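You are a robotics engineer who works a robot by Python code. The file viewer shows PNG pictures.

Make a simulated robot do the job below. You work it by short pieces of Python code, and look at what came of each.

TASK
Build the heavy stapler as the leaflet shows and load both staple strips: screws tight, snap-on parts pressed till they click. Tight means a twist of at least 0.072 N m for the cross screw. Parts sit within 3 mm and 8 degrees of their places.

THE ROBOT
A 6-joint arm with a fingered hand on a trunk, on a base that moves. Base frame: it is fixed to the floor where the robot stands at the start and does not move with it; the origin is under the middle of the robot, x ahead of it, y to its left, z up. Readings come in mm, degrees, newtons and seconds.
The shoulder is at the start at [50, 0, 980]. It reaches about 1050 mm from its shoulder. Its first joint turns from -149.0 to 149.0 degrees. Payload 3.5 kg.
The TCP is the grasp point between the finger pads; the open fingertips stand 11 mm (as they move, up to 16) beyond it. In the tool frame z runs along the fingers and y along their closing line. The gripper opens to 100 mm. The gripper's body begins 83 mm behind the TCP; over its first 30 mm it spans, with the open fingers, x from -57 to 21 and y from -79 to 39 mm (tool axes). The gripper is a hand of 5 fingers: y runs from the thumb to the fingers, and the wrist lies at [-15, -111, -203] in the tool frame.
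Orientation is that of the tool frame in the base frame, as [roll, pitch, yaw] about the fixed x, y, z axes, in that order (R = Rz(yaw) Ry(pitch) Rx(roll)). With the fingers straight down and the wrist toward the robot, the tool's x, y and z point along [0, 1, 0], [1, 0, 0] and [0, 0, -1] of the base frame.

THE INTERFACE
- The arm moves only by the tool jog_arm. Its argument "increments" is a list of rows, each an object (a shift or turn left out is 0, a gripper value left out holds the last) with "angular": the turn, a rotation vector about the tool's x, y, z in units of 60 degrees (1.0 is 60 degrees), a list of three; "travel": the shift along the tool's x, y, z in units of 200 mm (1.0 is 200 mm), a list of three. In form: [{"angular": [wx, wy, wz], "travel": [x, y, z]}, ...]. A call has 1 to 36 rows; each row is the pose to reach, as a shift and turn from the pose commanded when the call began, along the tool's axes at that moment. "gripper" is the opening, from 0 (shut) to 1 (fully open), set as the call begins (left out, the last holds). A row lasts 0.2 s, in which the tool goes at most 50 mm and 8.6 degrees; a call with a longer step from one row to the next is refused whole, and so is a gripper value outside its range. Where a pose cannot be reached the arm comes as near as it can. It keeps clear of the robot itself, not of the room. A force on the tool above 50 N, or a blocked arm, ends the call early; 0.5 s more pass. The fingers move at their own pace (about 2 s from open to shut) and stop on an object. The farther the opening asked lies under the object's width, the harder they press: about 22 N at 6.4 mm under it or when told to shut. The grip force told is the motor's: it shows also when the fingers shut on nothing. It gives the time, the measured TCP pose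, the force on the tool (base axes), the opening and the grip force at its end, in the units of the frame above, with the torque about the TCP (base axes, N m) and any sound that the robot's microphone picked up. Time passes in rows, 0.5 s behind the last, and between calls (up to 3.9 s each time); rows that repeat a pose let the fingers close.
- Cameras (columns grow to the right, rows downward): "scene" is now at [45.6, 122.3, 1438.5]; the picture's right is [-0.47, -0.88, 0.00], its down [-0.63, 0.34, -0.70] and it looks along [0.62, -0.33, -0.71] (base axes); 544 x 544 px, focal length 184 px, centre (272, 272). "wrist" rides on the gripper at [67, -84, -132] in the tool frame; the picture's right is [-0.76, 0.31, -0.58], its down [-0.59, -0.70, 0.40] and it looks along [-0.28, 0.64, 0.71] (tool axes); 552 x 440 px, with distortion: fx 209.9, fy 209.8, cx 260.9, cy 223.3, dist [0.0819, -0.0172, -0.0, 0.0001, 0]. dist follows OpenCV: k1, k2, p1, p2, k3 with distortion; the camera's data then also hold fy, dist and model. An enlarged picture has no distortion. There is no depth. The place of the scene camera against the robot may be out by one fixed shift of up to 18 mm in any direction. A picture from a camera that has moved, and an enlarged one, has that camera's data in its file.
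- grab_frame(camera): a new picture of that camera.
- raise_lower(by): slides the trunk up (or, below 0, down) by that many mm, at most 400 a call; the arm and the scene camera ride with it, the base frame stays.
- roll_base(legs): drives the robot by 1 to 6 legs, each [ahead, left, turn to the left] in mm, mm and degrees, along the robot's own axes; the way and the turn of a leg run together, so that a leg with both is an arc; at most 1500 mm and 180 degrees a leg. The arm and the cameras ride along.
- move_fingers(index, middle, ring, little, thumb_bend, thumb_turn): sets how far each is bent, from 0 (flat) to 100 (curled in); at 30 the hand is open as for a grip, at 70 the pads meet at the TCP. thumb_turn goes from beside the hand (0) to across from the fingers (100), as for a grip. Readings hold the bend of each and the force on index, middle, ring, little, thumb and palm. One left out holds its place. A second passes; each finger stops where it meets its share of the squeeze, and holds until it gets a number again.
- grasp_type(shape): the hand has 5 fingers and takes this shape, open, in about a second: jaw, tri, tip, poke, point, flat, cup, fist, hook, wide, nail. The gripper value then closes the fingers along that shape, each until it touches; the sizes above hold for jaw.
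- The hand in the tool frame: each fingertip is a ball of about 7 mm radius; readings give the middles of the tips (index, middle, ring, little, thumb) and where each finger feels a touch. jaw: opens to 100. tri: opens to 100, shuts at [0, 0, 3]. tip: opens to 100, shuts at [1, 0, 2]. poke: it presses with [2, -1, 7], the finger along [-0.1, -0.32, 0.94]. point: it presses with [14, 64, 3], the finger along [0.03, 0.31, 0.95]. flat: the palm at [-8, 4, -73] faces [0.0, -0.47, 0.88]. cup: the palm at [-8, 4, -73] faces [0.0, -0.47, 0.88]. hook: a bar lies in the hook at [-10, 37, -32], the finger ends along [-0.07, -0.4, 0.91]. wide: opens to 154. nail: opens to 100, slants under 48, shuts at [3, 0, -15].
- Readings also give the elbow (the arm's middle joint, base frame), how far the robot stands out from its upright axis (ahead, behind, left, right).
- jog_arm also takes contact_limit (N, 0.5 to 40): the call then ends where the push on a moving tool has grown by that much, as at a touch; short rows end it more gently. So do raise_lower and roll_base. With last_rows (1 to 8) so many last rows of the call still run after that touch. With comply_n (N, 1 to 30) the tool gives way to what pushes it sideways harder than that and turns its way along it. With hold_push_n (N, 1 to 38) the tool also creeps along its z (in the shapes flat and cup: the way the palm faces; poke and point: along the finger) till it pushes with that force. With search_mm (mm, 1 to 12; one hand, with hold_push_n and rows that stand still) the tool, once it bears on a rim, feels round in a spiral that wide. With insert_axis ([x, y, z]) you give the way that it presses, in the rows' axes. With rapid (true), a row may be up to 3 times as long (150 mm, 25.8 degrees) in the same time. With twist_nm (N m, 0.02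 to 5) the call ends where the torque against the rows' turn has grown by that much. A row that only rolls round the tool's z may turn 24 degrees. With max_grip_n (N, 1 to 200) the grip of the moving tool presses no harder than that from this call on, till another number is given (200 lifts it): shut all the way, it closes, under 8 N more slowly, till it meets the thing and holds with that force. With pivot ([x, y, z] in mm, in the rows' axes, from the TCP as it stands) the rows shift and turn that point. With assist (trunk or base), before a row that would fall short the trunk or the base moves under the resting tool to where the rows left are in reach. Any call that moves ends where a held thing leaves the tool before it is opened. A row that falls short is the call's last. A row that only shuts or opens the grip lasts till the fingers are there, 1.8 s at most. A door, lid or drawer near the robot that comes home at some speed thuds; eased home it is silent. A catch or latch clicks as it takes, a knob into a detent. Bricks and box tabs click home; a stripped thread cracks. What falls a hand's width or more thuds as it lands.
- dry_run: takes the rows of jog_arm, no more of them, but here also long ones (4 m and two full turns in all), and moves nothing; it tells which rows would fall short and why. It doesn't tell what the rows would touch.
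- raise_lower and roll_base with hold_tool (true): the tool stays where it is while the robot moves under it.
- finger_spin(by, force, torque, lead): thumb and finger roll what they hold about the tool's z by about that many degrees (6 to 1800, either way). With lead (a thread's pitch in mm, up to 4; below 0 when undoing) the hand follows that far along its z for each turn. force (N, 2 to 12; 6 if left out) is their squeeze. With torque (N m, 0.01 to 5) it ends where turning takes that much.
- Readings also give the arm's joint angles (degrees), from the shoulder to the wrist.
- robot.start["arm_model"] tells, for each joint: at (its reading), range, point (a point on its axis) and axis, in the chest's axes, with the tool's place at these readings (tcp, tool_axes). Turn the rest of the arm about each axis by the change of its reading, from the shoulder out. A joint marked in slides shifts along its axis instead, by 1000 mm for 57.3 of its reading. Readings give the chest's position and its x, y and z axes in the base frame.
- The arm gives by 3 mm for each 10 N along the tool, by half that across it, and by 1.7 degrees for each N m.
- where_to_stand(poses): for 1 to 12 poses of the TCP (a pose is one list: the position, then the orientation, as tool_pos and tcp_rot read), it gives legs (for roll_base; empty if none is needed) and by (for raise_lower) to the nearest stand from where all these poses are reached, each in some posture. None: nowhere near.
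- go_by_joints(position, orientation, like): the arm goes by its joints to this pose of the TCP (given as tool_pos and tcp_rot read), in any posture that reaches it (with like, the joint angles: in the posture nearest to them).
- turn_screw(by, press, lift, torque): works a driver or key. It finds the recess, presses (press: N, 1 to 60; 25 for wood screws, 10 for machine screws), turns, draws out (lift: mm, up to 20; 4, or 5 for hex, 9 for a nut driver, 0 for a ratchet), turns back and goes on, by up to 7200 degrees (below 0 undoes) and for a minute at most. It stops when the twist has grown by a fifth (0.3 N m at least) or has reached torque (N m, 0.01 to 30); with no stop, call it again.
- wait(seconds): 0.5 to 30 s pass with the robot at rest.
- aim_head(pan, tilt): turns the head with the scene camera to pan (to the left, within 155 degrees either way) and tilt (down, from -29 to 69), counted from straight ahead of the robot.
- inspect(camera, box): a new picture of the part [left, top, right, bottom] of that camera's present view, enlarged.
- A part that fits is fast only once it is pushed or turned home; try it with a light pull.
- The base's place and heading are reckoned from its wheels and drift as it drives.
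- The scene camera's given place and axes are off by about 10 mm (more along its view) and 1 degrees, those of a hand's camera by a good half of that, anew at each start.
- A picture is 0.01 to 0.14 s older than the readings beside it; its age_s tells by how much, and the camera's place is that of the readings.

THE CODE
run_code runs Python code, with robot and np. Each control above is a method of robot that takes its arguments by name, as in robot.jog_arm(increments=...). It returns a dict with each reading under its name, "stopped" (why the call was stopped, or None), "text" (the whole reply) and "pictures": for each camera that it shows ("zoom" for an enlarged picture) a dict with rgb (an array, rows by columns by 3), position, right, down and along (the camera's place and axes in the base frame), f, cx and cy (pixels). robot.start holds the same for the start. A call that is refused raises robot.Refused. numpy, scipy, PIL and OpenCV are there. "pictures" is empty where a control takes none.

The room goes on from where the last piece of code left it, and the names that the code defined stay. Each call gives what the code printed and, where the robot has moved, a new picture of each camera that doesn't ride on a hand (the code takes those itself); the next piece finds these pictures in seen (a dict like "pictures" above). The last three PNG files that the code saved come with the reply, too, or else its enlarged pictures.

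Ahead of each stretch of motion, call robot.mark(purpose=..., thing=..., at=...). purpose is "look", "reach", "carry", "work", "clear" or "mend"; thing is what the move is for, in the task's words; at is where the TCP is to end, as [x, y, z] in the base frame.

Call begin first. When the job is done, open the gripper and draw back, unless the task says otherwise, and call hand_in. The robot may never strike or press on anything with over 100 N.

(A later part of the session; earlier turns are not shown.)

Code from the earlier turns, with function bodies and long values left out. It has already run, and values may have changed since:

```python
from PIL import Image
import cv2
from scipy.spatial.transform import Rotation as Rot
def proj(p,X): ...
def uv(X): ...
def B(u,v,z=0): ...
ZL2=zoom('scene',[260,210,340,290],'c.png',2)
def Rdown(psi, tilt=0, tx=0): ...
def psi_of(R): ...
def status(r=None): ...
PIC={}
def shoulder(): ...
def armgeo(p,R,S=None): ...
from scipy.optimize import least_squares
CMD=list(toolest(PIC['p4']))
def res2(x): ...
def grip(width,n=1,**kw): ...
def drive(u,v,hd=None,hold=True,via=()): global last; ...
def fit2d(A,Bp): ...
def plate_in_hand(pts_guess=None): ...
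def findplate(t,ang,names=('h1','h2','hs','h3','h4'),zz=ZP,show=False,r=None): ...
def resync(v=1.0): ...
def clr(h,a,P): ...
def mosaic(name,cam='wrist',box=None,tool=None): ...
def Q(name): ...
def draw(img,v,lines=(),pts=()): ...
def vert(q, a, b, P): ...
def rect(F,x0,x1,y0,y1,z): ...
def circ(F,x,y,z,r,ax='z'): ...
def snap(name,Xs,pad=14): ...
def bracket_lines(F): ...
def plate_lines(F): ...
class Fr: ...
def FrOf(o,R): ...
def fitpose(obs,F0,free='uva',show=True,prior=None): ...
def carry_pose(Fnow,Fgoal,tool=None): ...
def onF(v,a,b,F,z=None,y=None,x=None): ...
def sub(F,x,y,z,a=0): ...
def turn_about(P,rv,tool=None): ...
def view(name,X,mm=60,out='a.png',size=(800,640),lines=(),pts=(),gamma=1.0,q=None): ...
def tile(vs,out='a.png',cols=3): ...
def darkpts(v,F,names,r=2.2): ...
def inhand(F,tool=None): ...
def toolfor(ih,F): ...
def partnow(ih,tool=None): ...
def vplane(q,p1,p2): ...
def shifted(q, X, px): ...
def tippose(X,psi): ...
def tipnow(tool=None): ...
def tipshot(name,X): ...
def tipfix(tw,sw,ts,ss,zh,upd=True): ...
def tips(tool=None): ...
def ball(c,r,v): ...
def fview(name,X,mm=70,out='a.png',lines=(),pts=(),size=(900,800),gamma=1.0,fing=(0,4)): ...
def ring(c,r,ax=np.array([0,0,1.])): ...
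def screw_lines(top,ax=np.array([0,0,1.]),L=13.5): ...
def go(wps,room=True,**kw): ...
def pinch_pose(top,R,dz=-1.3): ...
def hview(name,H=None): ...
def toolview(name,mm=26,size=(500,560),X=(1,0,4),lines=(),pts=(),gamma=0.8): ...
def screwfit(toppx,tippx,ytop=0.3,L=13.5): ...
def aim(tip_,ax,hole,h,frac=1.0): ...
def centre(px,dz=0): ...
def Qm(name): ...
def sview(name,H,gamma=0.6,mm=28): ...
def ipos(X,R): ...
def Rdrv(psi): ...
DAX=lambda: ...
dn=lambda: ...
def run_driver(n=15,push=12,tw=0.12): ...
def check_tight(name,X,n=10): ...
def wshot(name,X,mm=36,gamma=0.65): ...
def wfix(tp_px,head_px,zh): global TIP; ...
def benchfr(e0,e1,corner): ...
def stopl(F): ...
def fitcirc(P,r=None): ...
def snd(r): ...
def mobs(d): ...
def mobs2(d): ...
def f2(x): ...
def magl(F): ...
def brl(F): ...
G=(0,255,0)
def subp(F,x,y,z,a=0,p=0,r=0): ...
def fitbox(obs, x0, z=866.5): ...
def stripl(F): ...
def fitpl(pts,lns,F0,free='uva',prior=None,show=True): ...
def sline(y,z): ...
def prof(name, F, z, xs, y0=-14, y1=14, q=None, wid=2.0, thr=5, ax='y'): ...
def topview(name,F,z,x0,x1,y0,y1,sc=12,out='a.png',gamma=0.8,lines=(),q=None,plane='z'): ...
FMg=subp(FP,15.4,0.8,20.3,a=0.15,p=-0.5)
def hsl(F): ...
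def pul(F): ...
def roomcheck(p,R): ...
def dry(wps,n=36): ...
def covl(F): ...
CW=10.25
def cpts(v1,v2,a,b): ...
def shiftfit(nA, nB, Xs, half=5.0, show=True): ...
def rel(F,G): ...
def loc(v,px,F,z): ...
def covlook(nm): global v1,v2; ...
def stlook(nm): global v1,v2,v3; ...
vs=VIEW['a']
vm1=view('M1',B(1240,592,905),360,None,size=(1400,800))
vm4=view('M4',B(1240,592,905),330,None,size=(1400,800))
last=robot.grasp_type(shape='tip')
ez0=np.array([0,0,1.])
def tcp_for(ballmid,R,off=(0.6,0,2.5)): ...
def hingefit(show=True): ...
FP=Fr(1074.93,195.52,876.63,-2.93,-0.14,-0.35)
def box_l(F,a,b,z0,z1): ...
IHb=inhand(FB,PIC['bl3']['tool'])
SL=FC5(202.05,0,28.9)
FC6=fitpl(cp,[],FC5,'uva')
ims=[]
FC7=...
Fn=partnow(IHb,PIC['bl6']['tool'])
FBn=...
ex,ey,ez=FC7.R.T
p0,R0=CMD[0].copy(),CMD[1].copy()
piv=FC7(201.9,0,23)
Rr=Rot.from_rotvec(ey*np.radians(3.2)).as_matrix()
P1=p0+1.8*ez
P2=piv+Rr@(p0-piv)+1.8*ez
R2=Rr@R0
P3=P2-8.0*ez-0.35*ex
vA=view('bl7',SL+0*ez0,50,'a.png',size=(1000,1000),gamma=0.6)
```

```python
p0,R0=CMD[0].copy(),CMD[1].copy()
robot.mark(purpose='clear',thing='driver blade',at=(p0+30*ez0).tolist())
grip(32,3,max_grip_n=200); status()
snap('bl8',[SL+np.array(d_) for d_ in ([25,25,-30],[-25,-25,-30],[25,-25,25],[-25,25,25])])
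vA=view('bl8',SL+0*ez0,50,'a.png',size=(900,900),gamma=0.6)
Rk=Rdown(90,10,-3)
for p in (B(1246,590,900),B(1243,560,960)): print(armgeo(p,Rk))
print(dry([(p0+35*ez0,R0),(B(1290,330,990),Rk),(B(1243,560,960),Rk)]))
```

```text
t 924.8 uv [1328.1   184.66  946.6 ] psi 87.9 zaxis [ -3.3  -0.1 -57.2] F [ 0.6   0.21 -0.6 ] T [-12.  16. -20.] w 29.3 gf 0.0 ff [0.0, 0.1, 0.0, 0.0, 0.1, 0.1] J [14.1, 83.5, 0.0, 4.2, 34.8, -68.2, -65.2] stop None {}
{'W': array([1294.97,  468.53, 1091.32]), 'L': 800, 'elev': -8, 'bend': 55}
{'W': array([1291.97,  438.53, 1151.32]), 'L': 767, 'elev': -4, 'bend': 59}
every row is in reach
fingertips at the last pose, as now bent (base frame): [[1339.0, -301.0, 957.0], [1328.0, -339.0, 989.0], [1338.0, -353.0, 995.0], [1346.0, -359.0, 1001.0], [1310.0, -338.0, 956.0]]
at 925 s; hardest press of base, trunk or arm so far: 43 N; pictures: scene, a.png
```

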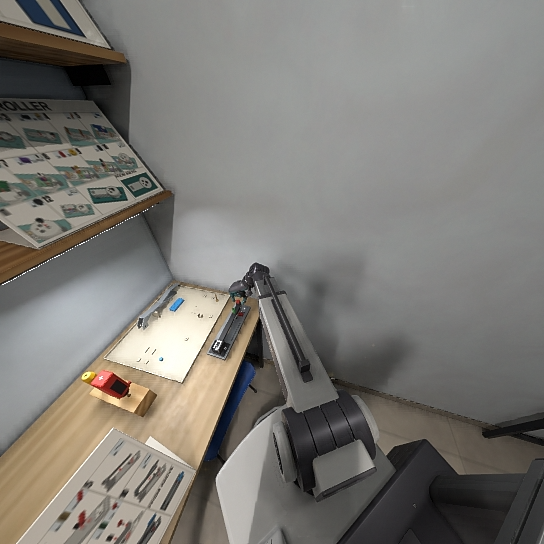

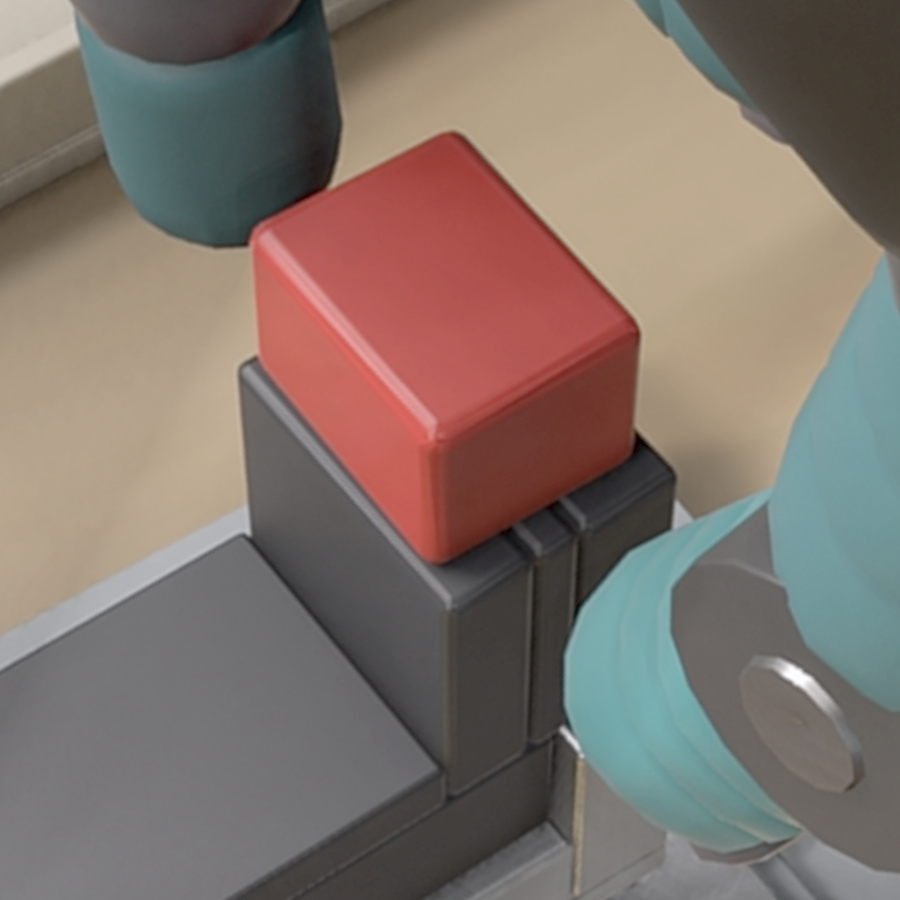

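```python
FC7=fitpl([(vA,(194.8,CW,28.9),(238,368)),(vA,(194.8,-CW,28.9),(449,613)),(vA,(194.8,CW,13),(245,533)),(vA,(194.8,-CW,13),(443,772)),(vA,(210.3,-CW,28.9),(677,478))],[],FC6,'uva')
for z in (28.9,29.5,30.2): print(z,onF(vA,439,567,FC7,z=z),onF(vA,634,453,FC7,z=z),onF(vA,437,444,FC7,z=z+11),onF(vA,250,233,FC7,z=z+11),onF(vA,641,327,FC7,z=z+11))
robot.mark(purpose='reach',thing='handle',at=B(1246,590,900).tolist())
go([(p0+35*ez0,R0),(B(1290,330,990),Rk),(B(1243,562,962),Rk)],step=40,blend=15)
last=robot.grasp_type(shape='tri'); resync(); status()
mosaic('h1')
vA=view('h1',B(1200,592,910),260,'a.png',size=(1400,1000),gamma=0.8)
```

```text
Fr(1126.70,191.10,909.50,-1.17,p=0.30,r=0.00) res [0.16 0.13 0.2  0.23 0.12] []
28.9 [196.25  -7.5   28.9 ] [209.55  -7.52  28.9 ] [196.18  -7.39  39.9 ] [196.25  10.09  39.9 ] [209.47  -7.35  39.9 ]
29.5 [196.01  -7.84  29.5 ] [209.25  -7.86  29.5 ] [195.92  -7.75  40.5 ] [195.99   9.65  40.5 ] [209.15  -7.72  40.5 ]
30.2 [195.72  -8.23  30.2 ] [208.9   -8.25  30.2 ] [195.61  -8.18  41.2 ] [195.68   9.13  41.2 ] [208.77  -8.15  41.2 ]
t 927.7 uv [1242.18  561.53  962.8 ] psi 89.3 zaxis [ -9.8   3.1 -56.4] F [-0.02 -0.14 -0.1 ] T [-14.   2.  10.] w 29.3 gf 0.1 ff [0.0, 0.0, 0.0, 0.1, 0.0, 0.0] J [-12.7, 85.8, 0.0, 16.6, 32.7, -58.4, -39.7] stop None {}
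   cmd [1242.99  562.04  962.4 ] meas-cmd [-0.01  0.05  0.53] [ 0.07 -0.04 -0.09]
t 928.6 uv [1242.44  561.35  962.8 ] psi 89.3 zaxis [ -9.8   3.1 -56.4] F [ 0.05  0.42 -0.1 ] T [-8. -6.  0.] w 97.0 gf 0.0 ff [0.0, 0.0, 0.1, 0.0, 0.0, 0.0] J [-12.6, 85.8, 0.0, 16.6, 32.7, -58.4, -39.8] stop None {}
at 929 s; hardest press of base, trunk or arm so far: 43 N; pictures: scene, a.png
```

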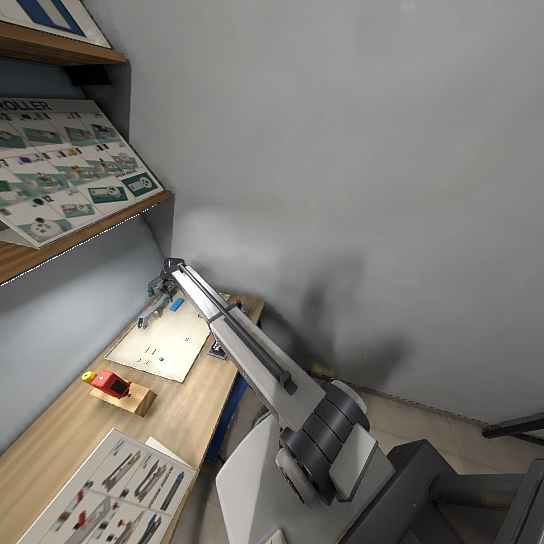

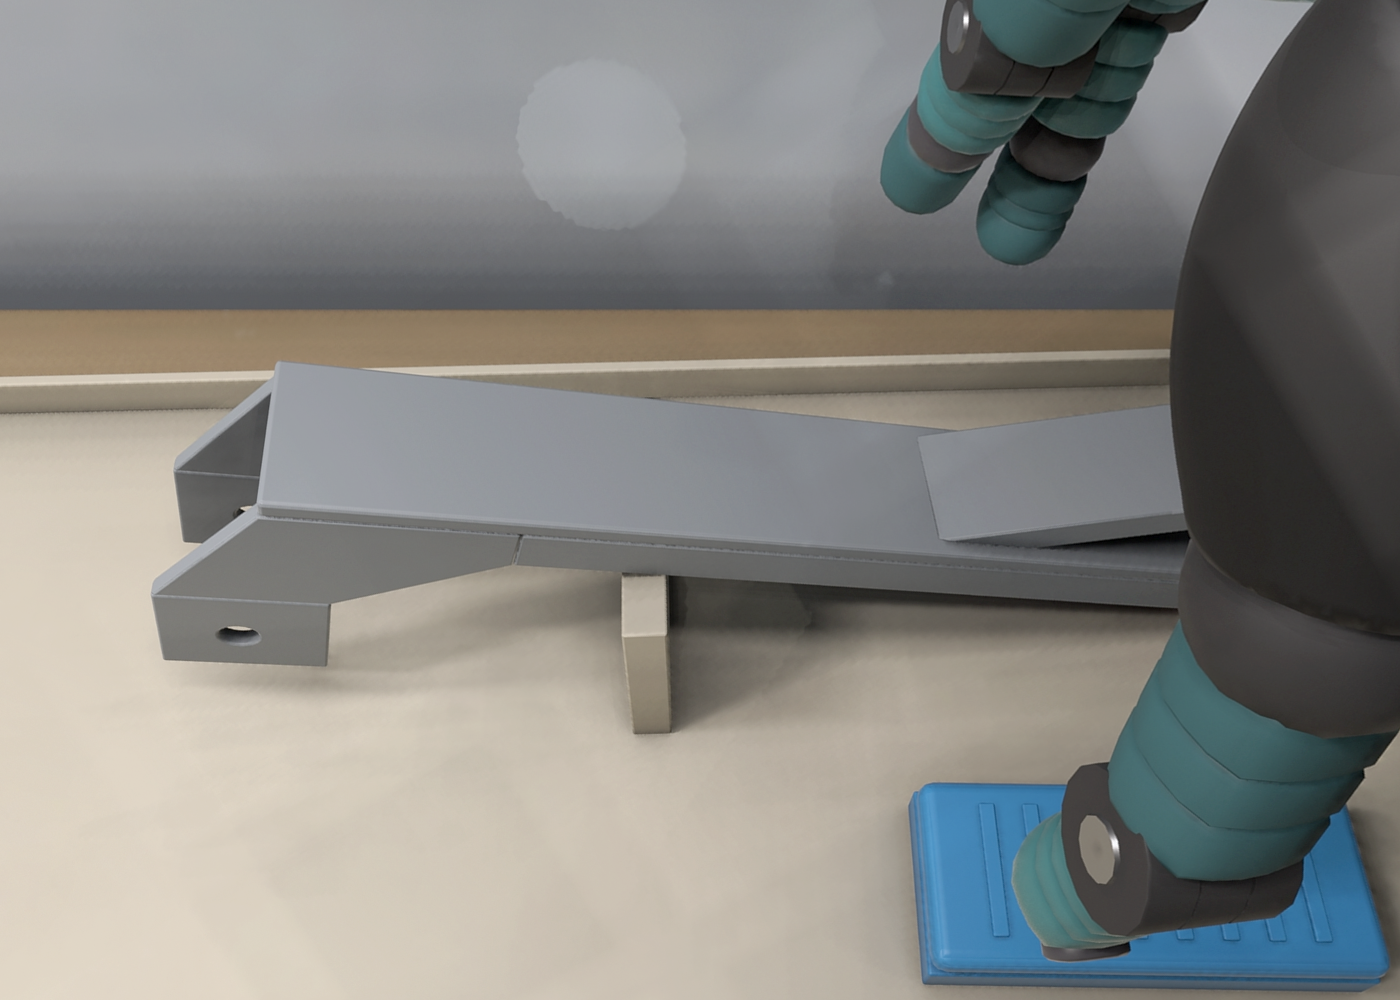

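```python
vm5=view('M5',B(1290,540,890),420,None,size=(1400,1000))
names='hw ex0 ex1 ez0 ez1 tx0 tz fx fz rx rw gx gz gx1 cx th'.split()
init=dict(hw=14,ex0=-14,ex1=16,ez0=-12,ez1=14,tx0=4.8,tz=45,fx=48,fz=32.4,rx=123.5,rw=11.5,gx=198,gz=80,gx1=268,cx=240,th=2.4)
def hpts(s):
    hw=s['hw']
    return {'erb':(s['ex0'],-hw,s['ez0']),'efb':(s['ex1'],-hw,s['ez0']),'hole':(0,-hw,0),'ert':(s['ex0'],-hw,s['ez1']),'eft':(s['ex1'],-hw,s['ez1']),
     'trn':(s['tx0'],-hw,s['tz']),'trf':(s['tx0'],hw,s['tz']),'fsb':(s['fx'],-hw,s['fz']),'rfn':(s['rx'],-s['rw'],s['tz']),'rff':(s['rx'],s['rw'],s['tz']),
     'rtf':(s['gx'],s['rw'],s['gz']),'rtn':(s['gx'],-s['rw'],s['gz']),'gen':(s['gx1'],-s['rw'],s['gz']),'gef':(s['gx1'],s['rw'],s['gz']),'cfb':(s['cx'],-hw,s['fz']),'cft':(s['cx'],-hw,s['tz']),
     'ferb':(s['ex0'],hw-s['th'],s['ez0']),'fert':(s['ex0'],hw-s['th'],s['ez1'])}
OBS={'h1':(vA,{'erb':(163,659),'efb':(327,666),'hole':(238,635),'ert':(151,597),'eft':(329,604),'trn':(258,507),'trf':(278,361),'fsb':(515,565),'rfn':(941,540),'rff':(918,437),'ferb':(184,541),'fert':(175,471),'rest':(634,733),'pad':(925,983)}),
 'M1':(vm1,{'erb':(114,553),'efb':(246,561),'hole':(181,515),'ert':(125,460),'eft':(259,470),'trn':(224,349),'trf':(226,293),'fsb':(405,417),'rfn':(712,394),'rff':(689,351),'rtf':(981,288),'rest':(505,606),'pad':(760,706)}),
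 'M4':(vm4,{'erb':(84,560),'efb':(223,573),'hole':(157,520),'ert':(104,453),'eft':(243,468),'trn':(214,333),'trf':(208,282),'fsb':(398,413),'ferb':(84,504)}),
 'sc':(vs,{'erb':(118,645),'efb':(200,622),'hole':(163,603),'ert':(131,578),'eft':(211,555),'trn':(195,476),'trf':(142,426),'fsb':(305,477),'rfn':(492,381),'rff':(447,343),'rtf':(662,213),'rtn':(706,250),'gen':(861,206),'gef':(815,175),'cft':(759,312),'cfb':(752,347),'rest':(379,592),'pad':(613,608)}),
 'M5':(vm5,{'rtf':(648,224),'rtn':(701,268),'gen':(850,178),'gef':(802,140),'cft':(755,299),'pad':(631,692)})}
def hres(x,show=False):
    s=dict(zip(names,x[:16])); F=Fr(*x[16:22]); P=hpts(s); ex_={'rest':B(x[22],x[23],866.5),'pad':B(x[24],x[25],866.5)}; r=[]
    for i,(k,(v_,ob)) in enumerate(OBS.items()):
        d=np.zeros(3) if i==0 else x[26+3*(i-1):29+3*(i-1)]
        rr=[]
        for n_,px in ob.items():
            X=(ex_[n_] if n_ in ex_ else F(*P[n_]))+d; e=(proj(v_,X)[0]-px)*np.linalg.norm(X-v_['position'])/v_['f']; r+=list(e*(0.5 if k=='sc' else 1)); rr.append((n_,round(float(np.linalg.norm(e)),1)))
        r+=list(d*(0.02 if k!='M5' else 0.15))
        if show: print(k,uv(d),rr)
    r.append(0.5*(F(*P['cfb'])[2]-866.5))
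    return np.array(r)
o=least_squares(hres,np.r_[[init[n] for n in names],1113,594,896,0,14.7,0,1186,570,1238,520,np.zeros(12)])
HS=dict(zip(names,o.x[:16].round(2))); FH0=Fr(*o.x[16:22]); print({k:float(v) for k,v in HS.items()}); print(FH0,o.x[22:26]); hres(o.x,True)
for px in [(717,219),(798,172)]: print('peg',onF(vm5,*px,Fr(*uv(FH0(0,0,0)+o.x[35:38]),FH0.a,FH0.p,FH0.r),z=HS['gz']+1.5))
```

```text
{'hw': 14.38, 'ex0': -13.62, 'ex1': 15.98, 'ez0': -11.66, 'ez1': 14.14, 'tx0': 4.72, 'tz': 45.51, 'fx': 46.84, 'fz': 32.06, 'rx': 121.72, 'rw': 11.21, 'gx': 201.29, 'gz': 75.7, 'gx1': 274.3, 'cx': 234.72, 'th': 2.89}
Fr(1113.49,587.51,897.97,2.84,p=14.87,r=1.51) [1186.3   564.54 1238.3   514.91]
h1 [0. 0. 0.] [('erb', 0.3), ('efb', 0.2), ('hole', 0.0), ('ert', 0.4), ('eft', 0.1), ('trn', 0.2), ('trf', 0.4), ('fsb', 0.3), ('rfn', 0.2), ('rff', 0.5), ('ferb', 0.1), ('fert', 0.4), ('rest', 0.6), ('pad', 0.3)]
M1 [-2.13  2.96  0.01] [('erb', 0.3), ('efb', 0.1), ('hole', 0.2), ('ert', 0.2), ('eft', 0.2), ('trn', 0.6), ('trf', 0.3), ('fsb', 0.2), ('rfn', 0.4), ('rff', 0.7), ('rtf', 2.1), ('rest', 0.9), ('pad', 1.6)]
M4 [ 0.97  3.83 -2.03] [('erb', 0.2), ('efb', 0.1), ('hole', 0.3), ('ert', 0.3), ('eft', 0.4), ('trn', 0.5), ('trf', 0.1), ('fsb', 0.1), ('ferb', 0.3)]
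sc [-11.53  -5.35  12.16] [('erb', 0.8), ('efb', 0.5), ('hole', 0.7), ('ert', 0.2), ('eft', 0.8), ('trn', 0.8), ('trf', 1.0), ('fsb', 0.6), ('rfn', 1.2), ('rff', 1.3), ('rtf', 1.8), ('rtn', 1.2), ('gen', 0.2), ('gef', 0.6), ('cft', 0.6), ('cfb', 0.5), ('rest', 1.1), ('pad', 0.6)]
M5 [ 1.19 -1.81  3.34] [('rtf', 0.8), ('rtn', 1.0), ('gen', 0.2), ('gef', 0.9), ('cft', 0.3), ('pad', 1.6)]
peg [219.79  -0.4   77.2 ]
peg [258.53  -0.47  77.2 ]
at 929 s; hardest press of base, trunk or arm so far: 43 N; pictures: none, as the robot has not moved
```

```python
def hanl(F,s=HS):
    hw=s['hw']; out=[]
    for y in (-hw,hw):
        out.append([F(x,y,z) for x,z in [(s['ex0'],s['ez0']),(s['ex1'],s['ez0']),(s['ex1'],s['ez1']),(s['fx'],s['fz']),(s['cx'],s['fz']),(s['cx'],s['tz']),(s['tx0'],s['tz']),(s['ex0'],s['ez1']),(s['ex0'],s['ez0'])]])
    out.append(circ(F,0,-hw,0,3.3,'y')); out.append([F(s['rx'],-s['rw'],s['tz']),F(s['rx'],s['rw'],s['tz'])]); out.append([F(s['tx0'],-hw,s['tz']),F(s['tx0'],hw,s['tz'])])
    return [(l,G) for l in out]
Rk=Rdown(92.8,10.5,-3)
Pk=tcp_for(FH0(127.5,0,37.3),Rk,off=(-0.7,0,3)); print(uv(Pk),armgeo(Pk,Rk))
robot.mark(purpose='reach',thing='handle',at=Pk.tolist())
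go([(Pk-26*Rk[:,2],Rk)],step=12,gripper=0.52,hold=1)
print(last['fingertips'])
snap('h2',[FH0(-20,-20,-15),FH0(-20,20,50),FH0(160,-50,20),FH0(160,40,80),FH0(100,-50,0)])
vA=fview('h2',FH0(75,0,30),220,'a.png',size=(1400,1000),lines=hanl(FH0),gamma=0.8,fing=(0,1,4))
```

```text
[1246.04  592.94  904.35] {'W': array([1302.54,  474.08, 1095.23]), 'L': 808, 'elev': -8, 'bend': 57}
t 930.5 uv [1249.15  592.15  928.3 ] psi 92.1 zaxis [-10.5   2.4 -56.3] F [-0.34 -1.03  0.5 ] T [11. 34. 30.] w 52.1 gf 0.1 ff [0.0, 0.1, 0.1, 0.0, 0.0, 0.0] J [-13.0, 83.5, 0.0, 18.8, 34.9, -58.1, -43.4] stop None {}
   cmd [1250.62  592.28  928.76] meas-cmd [-0.36  0.79 -1.89] [ 0.01 -0.05 -0.13]
[[8.4, 33.1, 4.0], [-8.7, 32.7, 3.6], [-23.6, -17.2, -40.0], [-32.7, -15.1, -49.0], [-0.2, -33.1, 2.9]]
at 930 s; hardest press of base, trunk or arm so far: 43 N; pictures: scene, a.png
```

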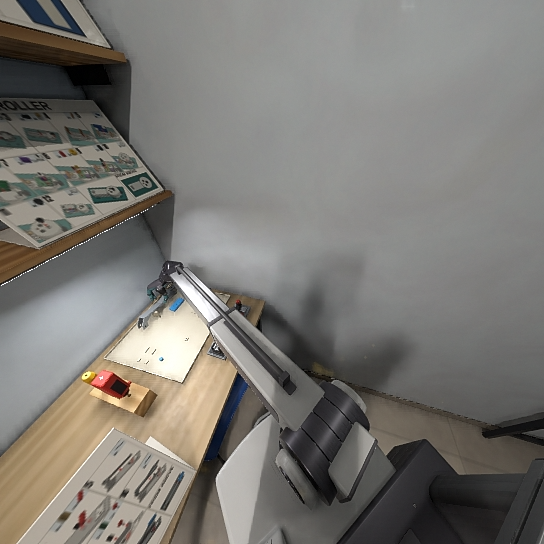

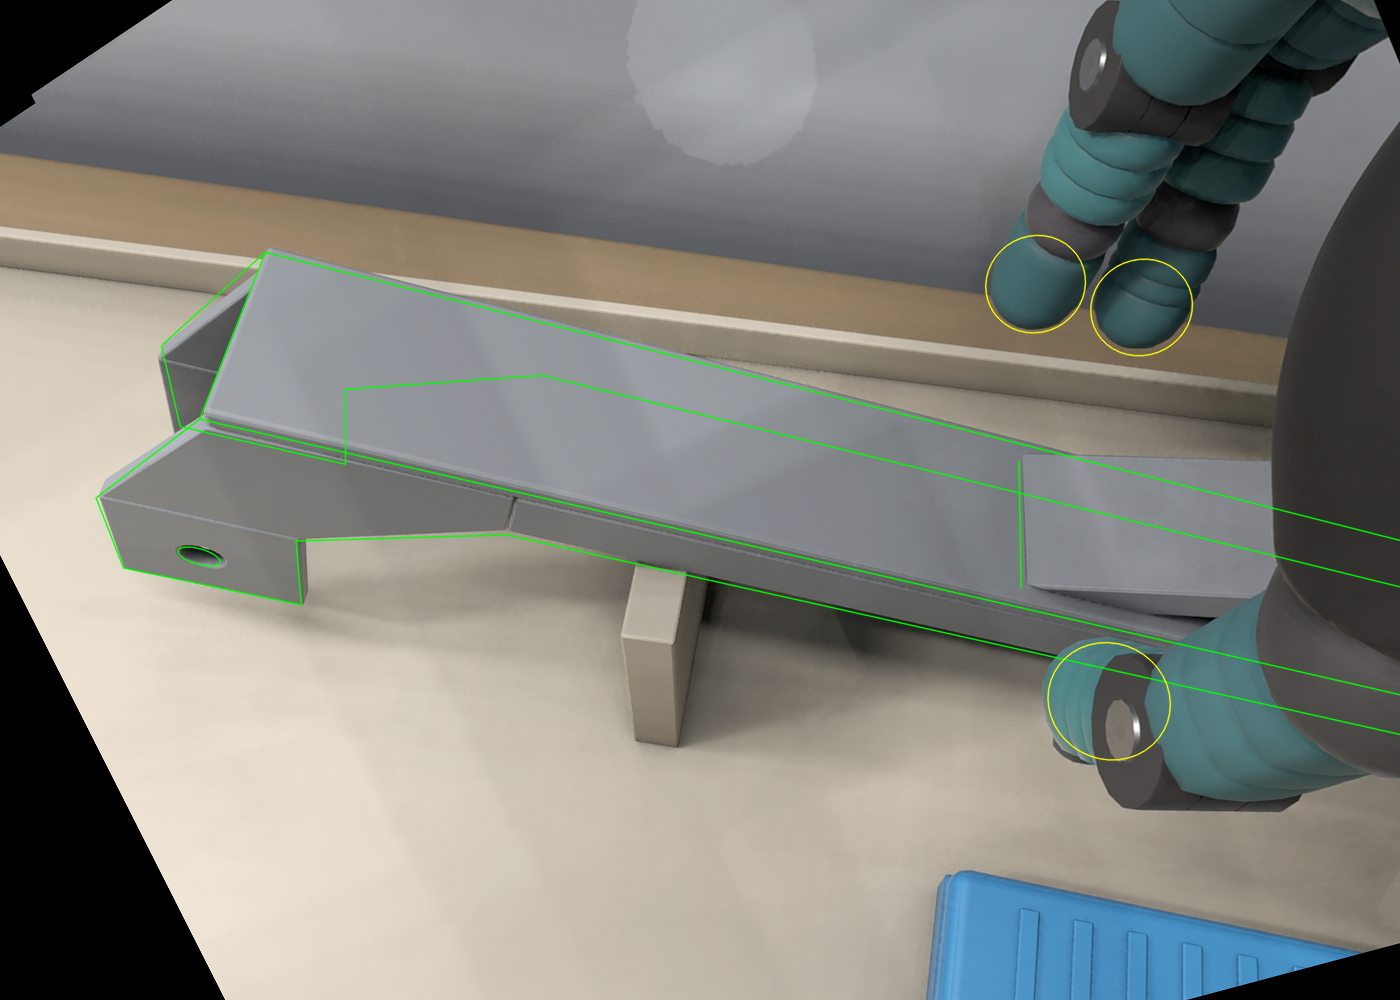

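```python
def hfit(v_,ob,F0,free='uvzap',prior=None,extra=(),lns=()):
    P=hpts(HS); return fitpl([(v_,P[k],px) for k,px in ob.items()]+list(extra),list(lns),F0,free,prior)
FH1=hfit(vA,{'erb':(125,568),'efb':(303,604),'hole':(202,556),'ert':(98,496),'eft':(299,540),'trn':(205,413),'trf':(270,248),'fsb':(509,531),'rfn':(1028,584),'rff':(1023,455)},FH0,'uvzap',prior={'z':0.5,'p':0.3})
Rk=Rdown(FH1.a+90,9.5,-3)
Pk=tcp_for(FH1(127.5,0,37.3),Rk,off=(-0.2,0,3.4)); print(uv(Pk),armgeo(Pk,Rk))
go([(Pk,Rk)],step=7,contact_limit=4)
snap('h3',[FH0(-20,-20,-15),FH0(-20,20,50),FH0(160,-50,20),FH0(160,40,80),FH0(100,-50,0)])
vA=fview('h3',FH0(75,0,30),220,'a.png',size=(1400,1000),lines=hanl(FH1),gamma=0.8,fing=(0,1,4))
print([FH1.inv(t_).round(1) for t_ in tips()])
```

```text
Fr(1114.14,587.44,898.82,3.18,p=15.03,r=1.51) res [0.2  0.21 0.16 0.05 0.19 0.48 0.29 0.38 0.18 0.11] []
[1247.17  593.66  905.15] {'W': array([1301.12,  475.  , 1096.89]), 'L': 808, 'elev': -8, 'bend': 56}
t 931.9 uv [1246.47  593.49  904.8 ] psi 92.6 zaxis [ -9.9   2.2 -56.4] F [-0.11  0.8   0.6 ] T [-4. 22. 10.] w 52.1 gf 0.0 ff [0.0, 0.0, 0.0, 0.0, 0.1, 0.0] J [-13.4, 82.0, 0.0, 18.9, 34.6, -56.7, -44.3] stop None {}
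   cmd [1247.05  593.79  904.91] meas-cmd [-0.3   0.32 -0.64] [-0.35  0.3  -0.09]
[array([118.8,  33.2,  36.4]), array([135.8,  32.8,  38.4]), array([146.7, -18.1,  82. ]), array([155.2, -17.3,  91.7]), array([127.4, -34. ,  37.1])]
at 932 s; hardest press of base, trunk or arm so far: 43 N; pictures: scene, a.png
```

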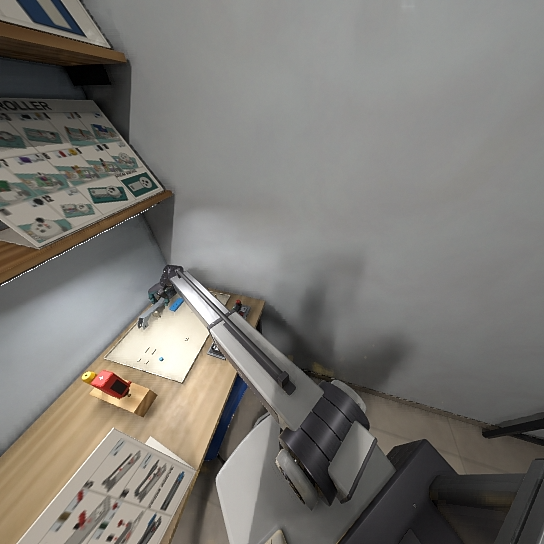

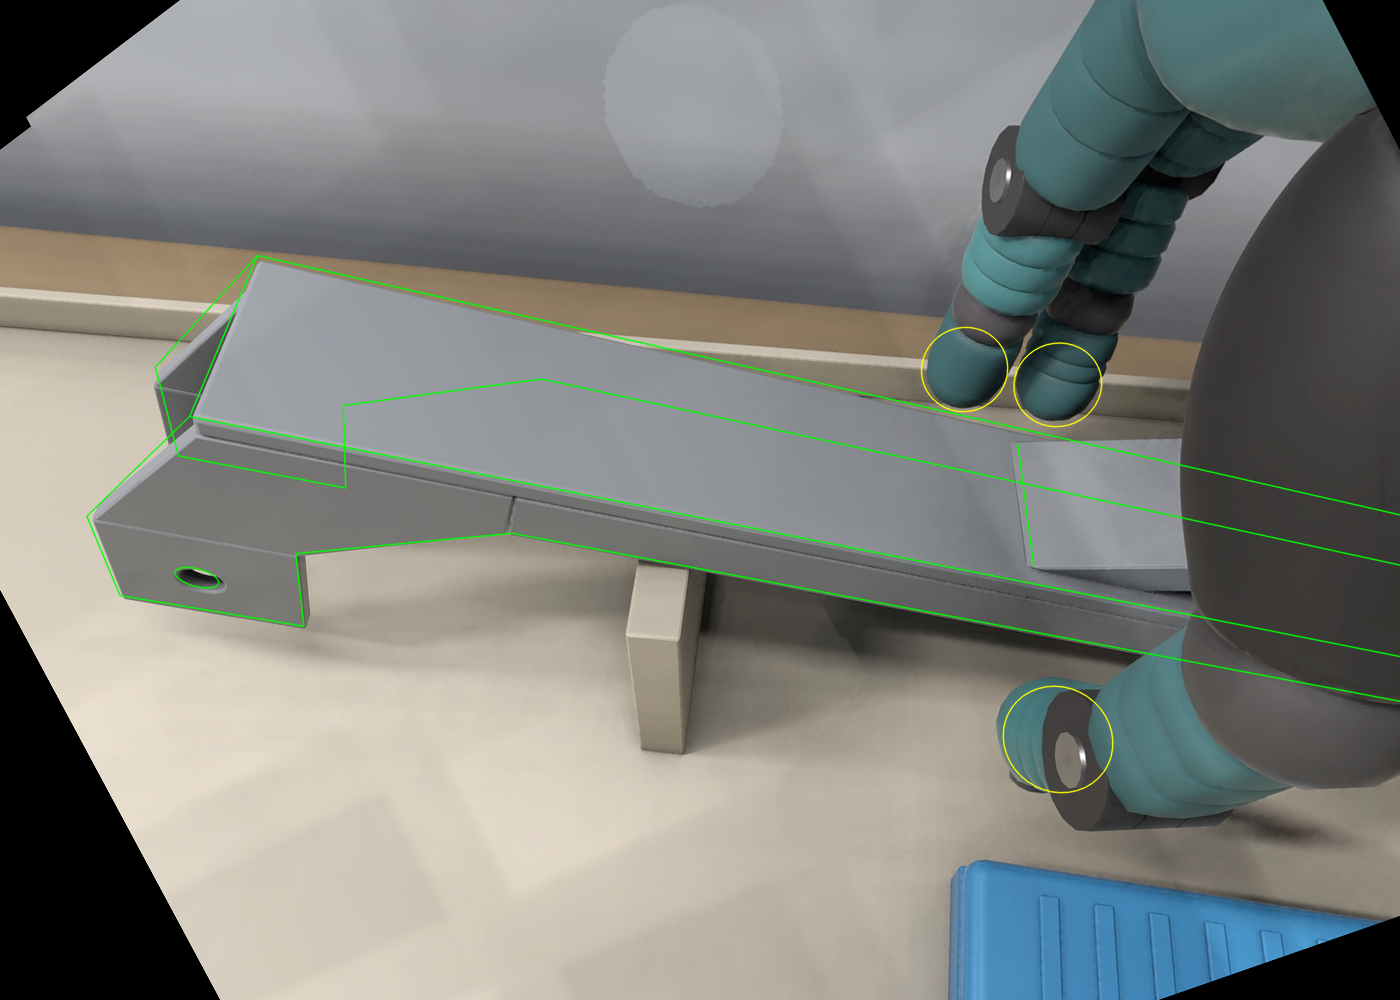

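```python
grip(0,4,max_grip_n=200); status(); print(last['fingertips'],last.get('touch'))
print([FH1.inv(CMD[0]+CMD[1]@np.array(t_)).round(1) for t_ in last['touch'] if t_])
snap('h4',[FH0(-20,-20,-15),FH0(-20,20,50),FH0(160,-50,20),FH0(160,40,80),FH0(100,-50,0)])
vA=fview('h4',FH0(75,0,30),220,'a.png',size=(1400,1000),lines=hanl(FH1),gamma=0.8,fing=(0,1,4))
```

```text
t 934.4 uv [1246.64  593.11  905.2 ] psi 92.9 zaxis [ -9.8   2.  -56.4] F [0.85 0.53 1.5 ] T [ 12. -16. -20.] w 19.6 gf 21.7 ff [11.0, 11.1, 0.0, 0.1, 22.3, 0.0] J [-13.4, 82.0, 0.0, 18.9, 34.7, -57.0, -44.7] stop None {}
[[7.7, 15.4, 4.6], [-7.4, 16.2, 3.1], [-23.7, -19.5, -52.1], [-31.2, -18.4, -61.6], [-0.4, -21.4, 3.7]] [[8.6, 12.6, 2.5], [-7.8, 12.1, 2.6], None, None, [0.0, -17.6, 3.5]]
[array([118.6,  12.7,  37.4]), array([134.9,  12.2,  38.8]), array([127.3, -17.5,  36.5])]
at 934 s; hardest press of base, trunk or arm so far: 43 N; pictures: scene, a.png
```

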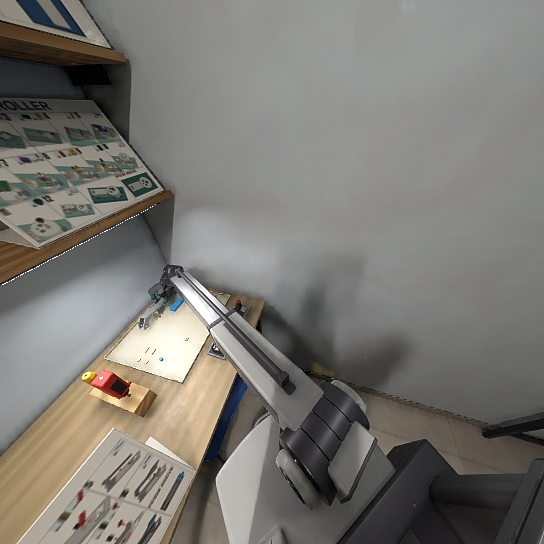

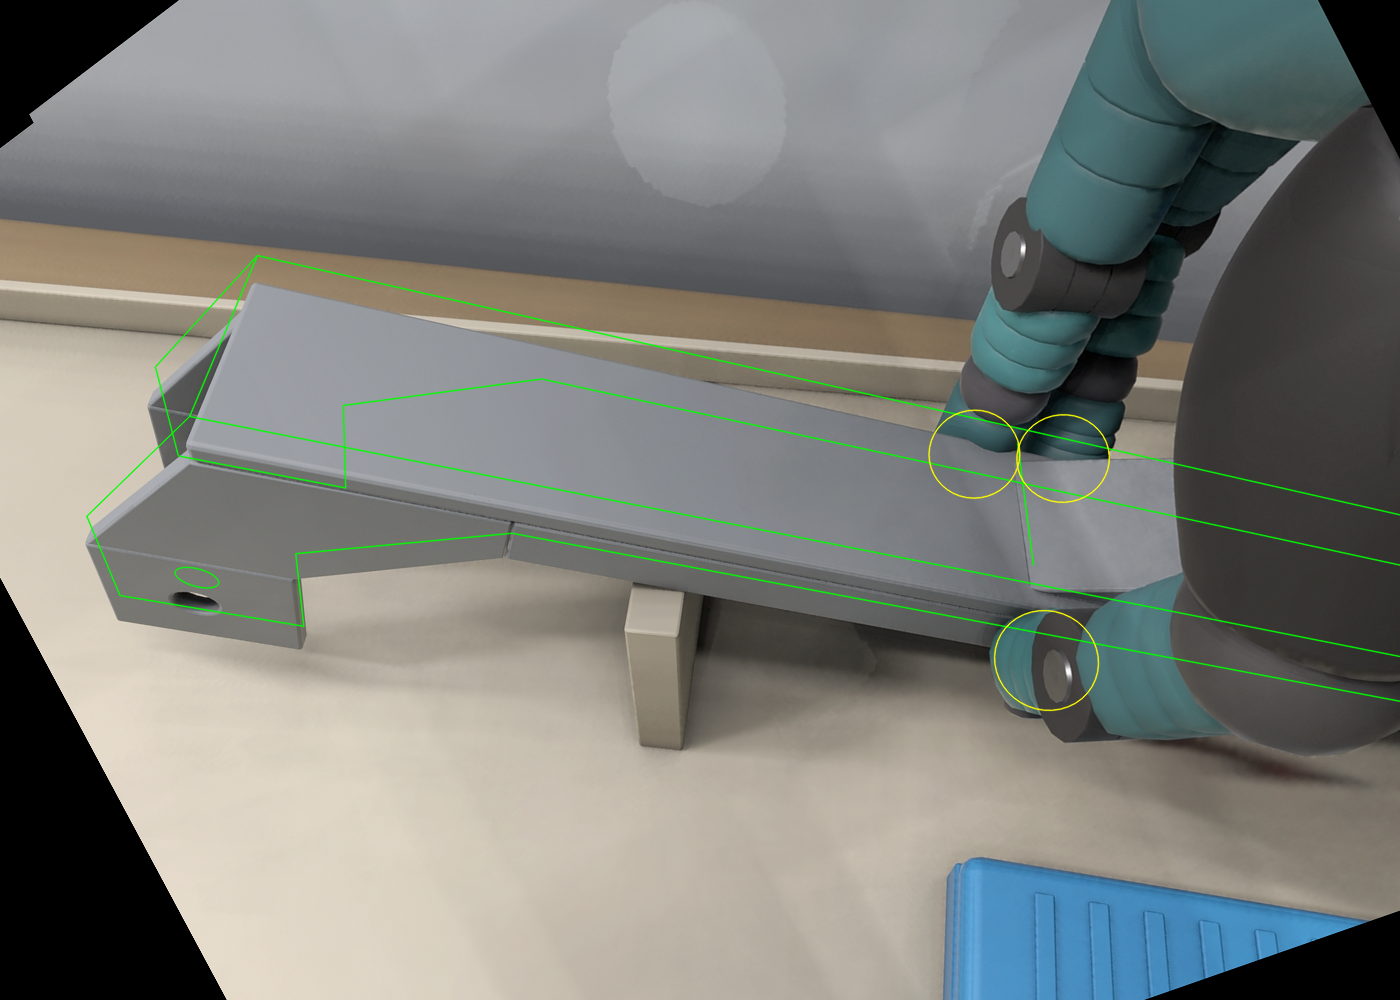

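```python
seen_b=[]
for k,p_ in PIC.items():
    b=p_.get('base')
    if b is None: continue
    t=tuple(np.round(uv(np.array([b[0],b[1],0.]))[:2]/10)*10)+(round(b[2]+37.85),)
    if not seen_b or seen_b[-1][1]!=t: seen_b.append((k,t))
print([(k,tuple(map(float,t))) for k,t in seen_b])
FH2=hfit(vA,{'erb':(118,620),'efb':(299,649),'hole':(195,602),'ert':(86,543),'eft':(295,578),'trn':(187,446),'trf':(253,283),'fsb':(504,557),'rfn':(1031,588)},FH1,'uvzap',prior={'z':0.5,'p':0.3})
IHh=inhand(FH2,PIC['h4']['tool']); print(IHh[0].round(2))
HC=FP(29.6,0,32.4); print(uv(HC))
def Sh(u,v,hd=44.5,z=1211): return B(u+52*np.cos(np.radians(hd)),v+52*np.sin(np.radians(hd)),z)
poses={'handle place':toolfor(IHh,subp(FP,29.6,0.8,32.4)),
 'pin pick psi0':(B(1360,337,880),Rdown(0,43)),'pin lay psi0':(B(1330,337,878),Rdown(0,-47)),
 'pin pick psi-20':(B(1360,337,880),Rdown(-20,43)),'pin lay psi-20':(B(1300,337,878),Rdown(-20,-47)),
 'pin lay2':(B(1150,340,878),Rdown(0,-47)),'pin regrip2':(B(1150,340,878),Rdown(0,43)),
 'pin ins start':(FP(29.6,-68,32.4),Rdown(-3,43)),'pin ins end':(FP(29.6,-25,32.4),Rdown(-3,43)),
 'cap pick':(B(1004,418,876),Rdown(-3,43)),'cap ins':(FP(29.6,42,32.4),Rdown(-3,-47)),'squeeze':(FP(29.6,0,34),Rdown(87,0))}
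for st in [(600,-365),(620,-330),(560,-290),(660,-400),(590,-300)]:
    S=Sh(*st); print(st)
    print('   ',{k:(armgeo(p,R,S)['L'],armgeo(p,R,S)['bend']) for k,(p,R) in poses.items()})
```

```text
[('p1', (-20.0, 160.0, 3.0)), ('w13', (0.0, 300.0, 3.0)), ('t11', (690.0, -420.0, 45.0)), ('w33', (680.0, -420.0, 45.0)), ('w34', (690.0, -420.0, 45.0)), ('w35', (680.0, -420.0, 45.0)), ('w36', (710.0, -270.0, 45.0)), ('wr', (650.0, -320.0, 45.0)), ('d20', (710.0, -270.0, 45.0)), ('s2a', (780.0, -250.0, 44.0)), ('s4a', (790.0, -250.0, 45.0)), ('s1a', (780.0, -250.0, 44.0)), ('s1i', (650.0, -320.0, 45.0)), ('bs1', (790.0, -240.0, 44.0)), ('M3', (870.0, -240.0, 45.0)), ('mg5', (780.0, -250.0, 44.0)), ('M5', (840.0, -240.0, 45.0))]
Fr(1113.99,584.31,896.53,3.38,p=14.88,r=1.51) res [0.19 0.5  0.09 0.37 0.35 0.21 0.08 0.75 0.12] []
[130.1   -3.74  30.41]
[1104.42  194.21  909.1 ]
(600, -365)
    {'handle place': (713, 60), 'pin pick psi0': (823, 22), 'pin lay psi0': (1009, 91), 'pin pick psi-20': (822, 30), 'pin lay psi-20': (1047, 107), 'pin lay2': (920, 98), 'pin regrip2': (685, 21), 'pin ins start': (493, 17), 'pin ins end': (523, 18), 'cap pick': (681, 32), 'cap ins': (812, 100), 'squeeze': (637, 58)}
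(620, -330)
    {'handle place': (677, 61), 'pin pick psi0': (787, 22), 'pin lay psi0': (970, 91), 'pin pick psi-20': (785, 29), 'pin lay psi-20': (1007, 107), 'pin lay2': (880, 98), 'pin regrip2': (647, 20), 'pin ins start': (457, 15), 'pin ins end': (486, 17), 'cap pick': (643, 31), 'cap ins': (772, 100), 'squeeze': (599, 58)}
(560, -290)
    {'handle place': (709, 64), 'pin pick psi0': (810, 23), 'pin lay psi0': (976, 87), 'pin pick psi-20': (803, 26), 'pin lay psi-20': (1013, 104), 'pin lay2': (874, 94), 'pin regrip2': (656, 19), 'pin ins start': (481, 17), 'pin ins end': (505, 17), 'cap pick': (633, 26), 'cap ins': (768, 96), 'squeeze': (624, 62)}
(660, -400)
    {'handle place': (687, 57), 'pin pick psi0': (803, 22), 'pin lay psi0': (1005, 94), 'pin pick psi-20': (808, 33), 'pin lay psi-20': (1042, 110), 'pin lay2': (927, 102), 'pin regrip2': (680, 24), 'pin ins start': (478, 19), 'pin ins end': (511, 21), 'cap pick': (694, 36), 'cap ins': (818, 104), 'squeeze': (618, 55)}
(590, -300)
    {'handle place': (687, 63), 'pin pick psi0': (792, 22), 'pin lay psi0': (964, 89), 'pin pick psi-20': (787, 27), 'pin lay psi-20': (1002, 105), 'pin lay2': (868, 96), 'pin regrip2': (643, 19), 'pin ins start': (462, 16), 'pin ins end': (488, 16), 'cap pick': (629, 28), 'cap ins': (761, 97), 'squeeze': (605, 60)}
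at 934 s; hardest press of base, trunk or arm so far: 43 N; pictures: none, as the robot has not moved
```

```python
p0,R0=CMD[0].copy(),CMD[1].copy()
Fgoal=subp(FP,29.6,0.8,32.4); Pgoal,Rgoal=toolfor(IHh,Fgoal); print(uv(Pgoal),psi_of(Rgoal))
Wm=(B(1238,335,1012),Rgoal)
wps=[(p0+32*ez0,R0),(B(1244,545,985),Rgoal),Wm]
print(dry(wps))
robot.mark(purpose='carry',thing='handle',at=Pgoal.tolist())
go(wps,step=34,astep=6,blend=16)
print(last['fingertips'],last.get('touch'))
Fn=partnow(IHh)
snap('h5',[Fn(-20,-20,-15),Fn(-20,20,50),Fn(160,-50,20),Fn(160,40,80),Fn(100,-50,0)])
vA=fview('h5',Fn(75,0,30),220,'a.png',size=(1400,1000),lines=hanl(Fn),gamma=0.8,fing=(0,1,4))
```

```text
[1231.11  191.52  951.67] 87.08791420550651
every row is in reach
fingertips at the last pose, as now bent (base frame): [[1188.0, -478.0, 1008.0], [1200.0, -489.0, 1010.0], [1183.0, -523.0, 1066.0], [1191.0, -527.0, 1075.0], [1169.0, -512.0, 1009.0]]
t 937.3 uv [1238.67  334.78 1010.6 ] psi 87.5 zaxis [  5.4   0.9 -57. ] F [-0.37  0.47 -1.7 ] T [ 5. 42. 20.] w 19.5 gf 21.7 ff [11.4, 9.5, 0.0, 0.0, 21.0, 0.1] J [-5.7, 90.2, 0.0, 4.1, 21.9, -57.8, -45.3] stop None {}
   cmd [1238.42  334.88 1011.67] meas-cmd [ 1.24 -0.37 -1.  ] [0.07 0.06 0.45]
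[[7.7, 15.4, 4.6], [-9.1, 15.8, 4.2], [-23.3, -19.6, -54.0], [-31.8, -16.6, -61.3], [-0.4, -21.4, 3.7]] [[8.1, 11.5, 3.0], [-8.0, 12.4, 4.2], None, None, [0.4, -17.4, 2.5]]
at 937 s; hardest press of base, trunk or arm so far: 43 N; pictures: scene, a.png
```

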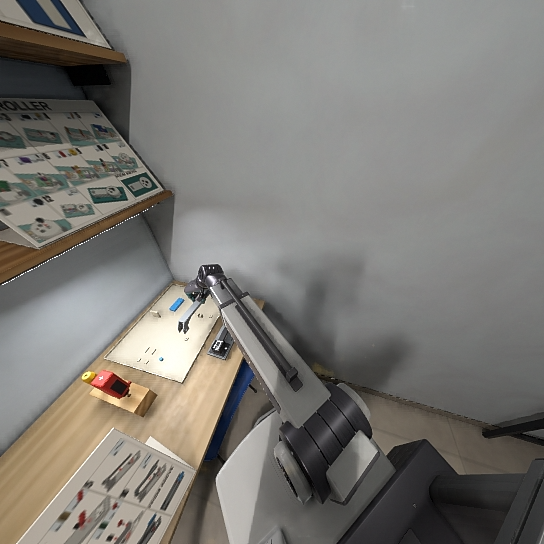

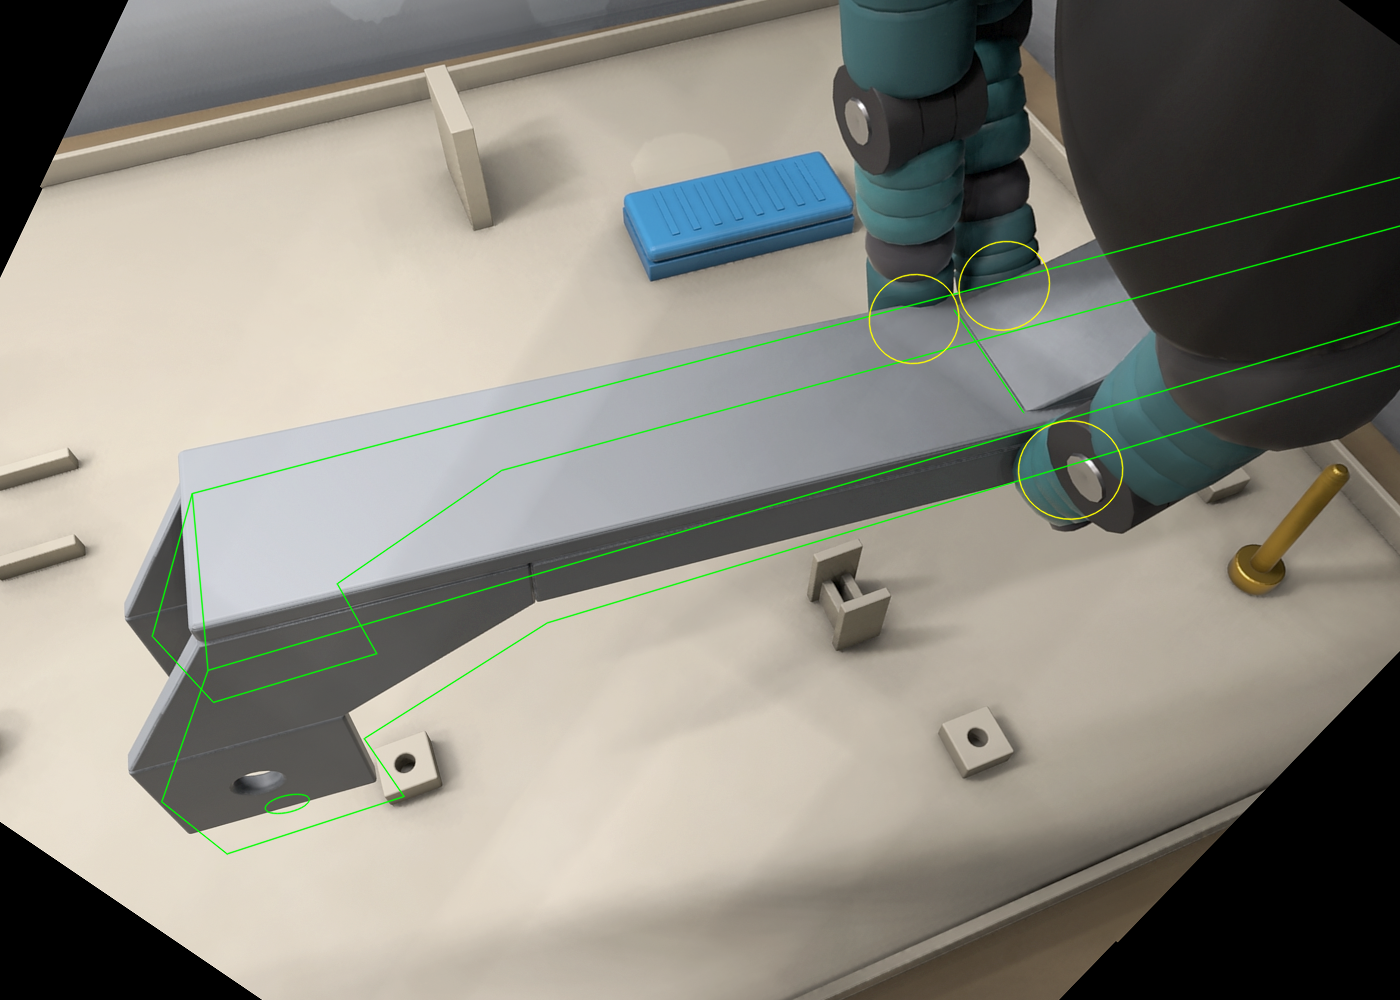

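```python
def hfit2(v_,ob,nm,F0,extra=(),lns=()):
    # handle pose, with the finger contacts as a weak anchor for depth
    P=hpts(HS); tl=PIC[nm]['tool']; G0=tl[0]+tl[1]@np.array([0,-2.7,3.2])
    def mk(x): return Fr(F0.u+x[0],F0.v+x[1],F0.z+x[2],F0.a+x[3],F0.p+x[4],F0.r+x[5])
    def f(x):
        F=mk(x); r=[]
        for v2_,Pp,px in [(v_,P[k],px) for k,px in ob.items()]+list(extra):
            X=F(*Pp); r+=list((proj(v2_,X)[0]-px)*np.linalg.norm(X-v2_['position'])/v2_['f'])
        r.append(0.3*F.inv(G0)[1]); return r
    o=least_squares(f,np.zeros(6)); F=mk(o.x); print(F,'res',np.linalg.norm(o.fun[:-1].reshape(-1,2),axis=1).round(2),'grip at',F.inv(G0).round(2)); return F
FH3=hfit2(vA,{'erb':(190,833),'efb':(375,781),'hole':(258,782),'ert':(129,772),'eft':(346,714),'trn':(189,631),'trf':(179,451),'fsb':(536,601),'rfn':(1026,411),'fert':(126,619)},'h5',Fn)
print(Fn); IHh=inhand(FH3,PIC['h5']['tool'])
robot.mark(purpose='carry',thing='handle',at=Pgoal.tolist())
drive(635,-330,hd=44.6,hold=True)
print(last['fingertips'],last.get('touch'),uv(shoulder()))
Fn=partnow(IHh)
mosaic('h6')
vA=fview('h6',Fn(75,0,30),220,'a.png',size=(1400,1000),lines=hanl(Fn),gamma=0.8,fing=(0,1,4))
```

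```text
Fr(1109.97,340.06,976.12,-3.74,p=3.12,r=-0.71) res [0.09 0.4  0.09 0.13 0.58 0.13 0.19 0.38 0.09 0.09] grip at [126.9    0.08  39.28]
Fr(1111.74,338.05,969.14,-2.78,p=-0.12,r=-0.33)
t 942.5 uv [1243.51  334.1  1010.7 ] psi 87.3 zaxis [  5.7   0.8 -57. ] F [ 0.65 -0.51 -1.7 ] T [ 5. 42.  0.] w 21.0 gf 22.4 ff [10.7, 11.3, 0.0, 0.1, 21.9, 0.1] J [1.8, 90.1, 0.0, 15.9, 25.8, -60.5, -53.4] stop None {}
   base [ 638.22 -322.93] 44.5
[[10.0, 16.0, 4.1], [-9.3, 16.1, 3.3], [-23.3, -19.6, -54.0], [-31.8, -16.6, -61.3], [1.1, -21.9, 3.5]] [[10.7, 12.1, 2.9], [-8.9, 12.4, 3.4], None, None, [1.0, -18.3, 2.6]] [ 676.59 -292.67 1210.1 ]
at 943 s; hardest press of base, trunk or arm so far: 43 N; pictures: scene, a.png
```

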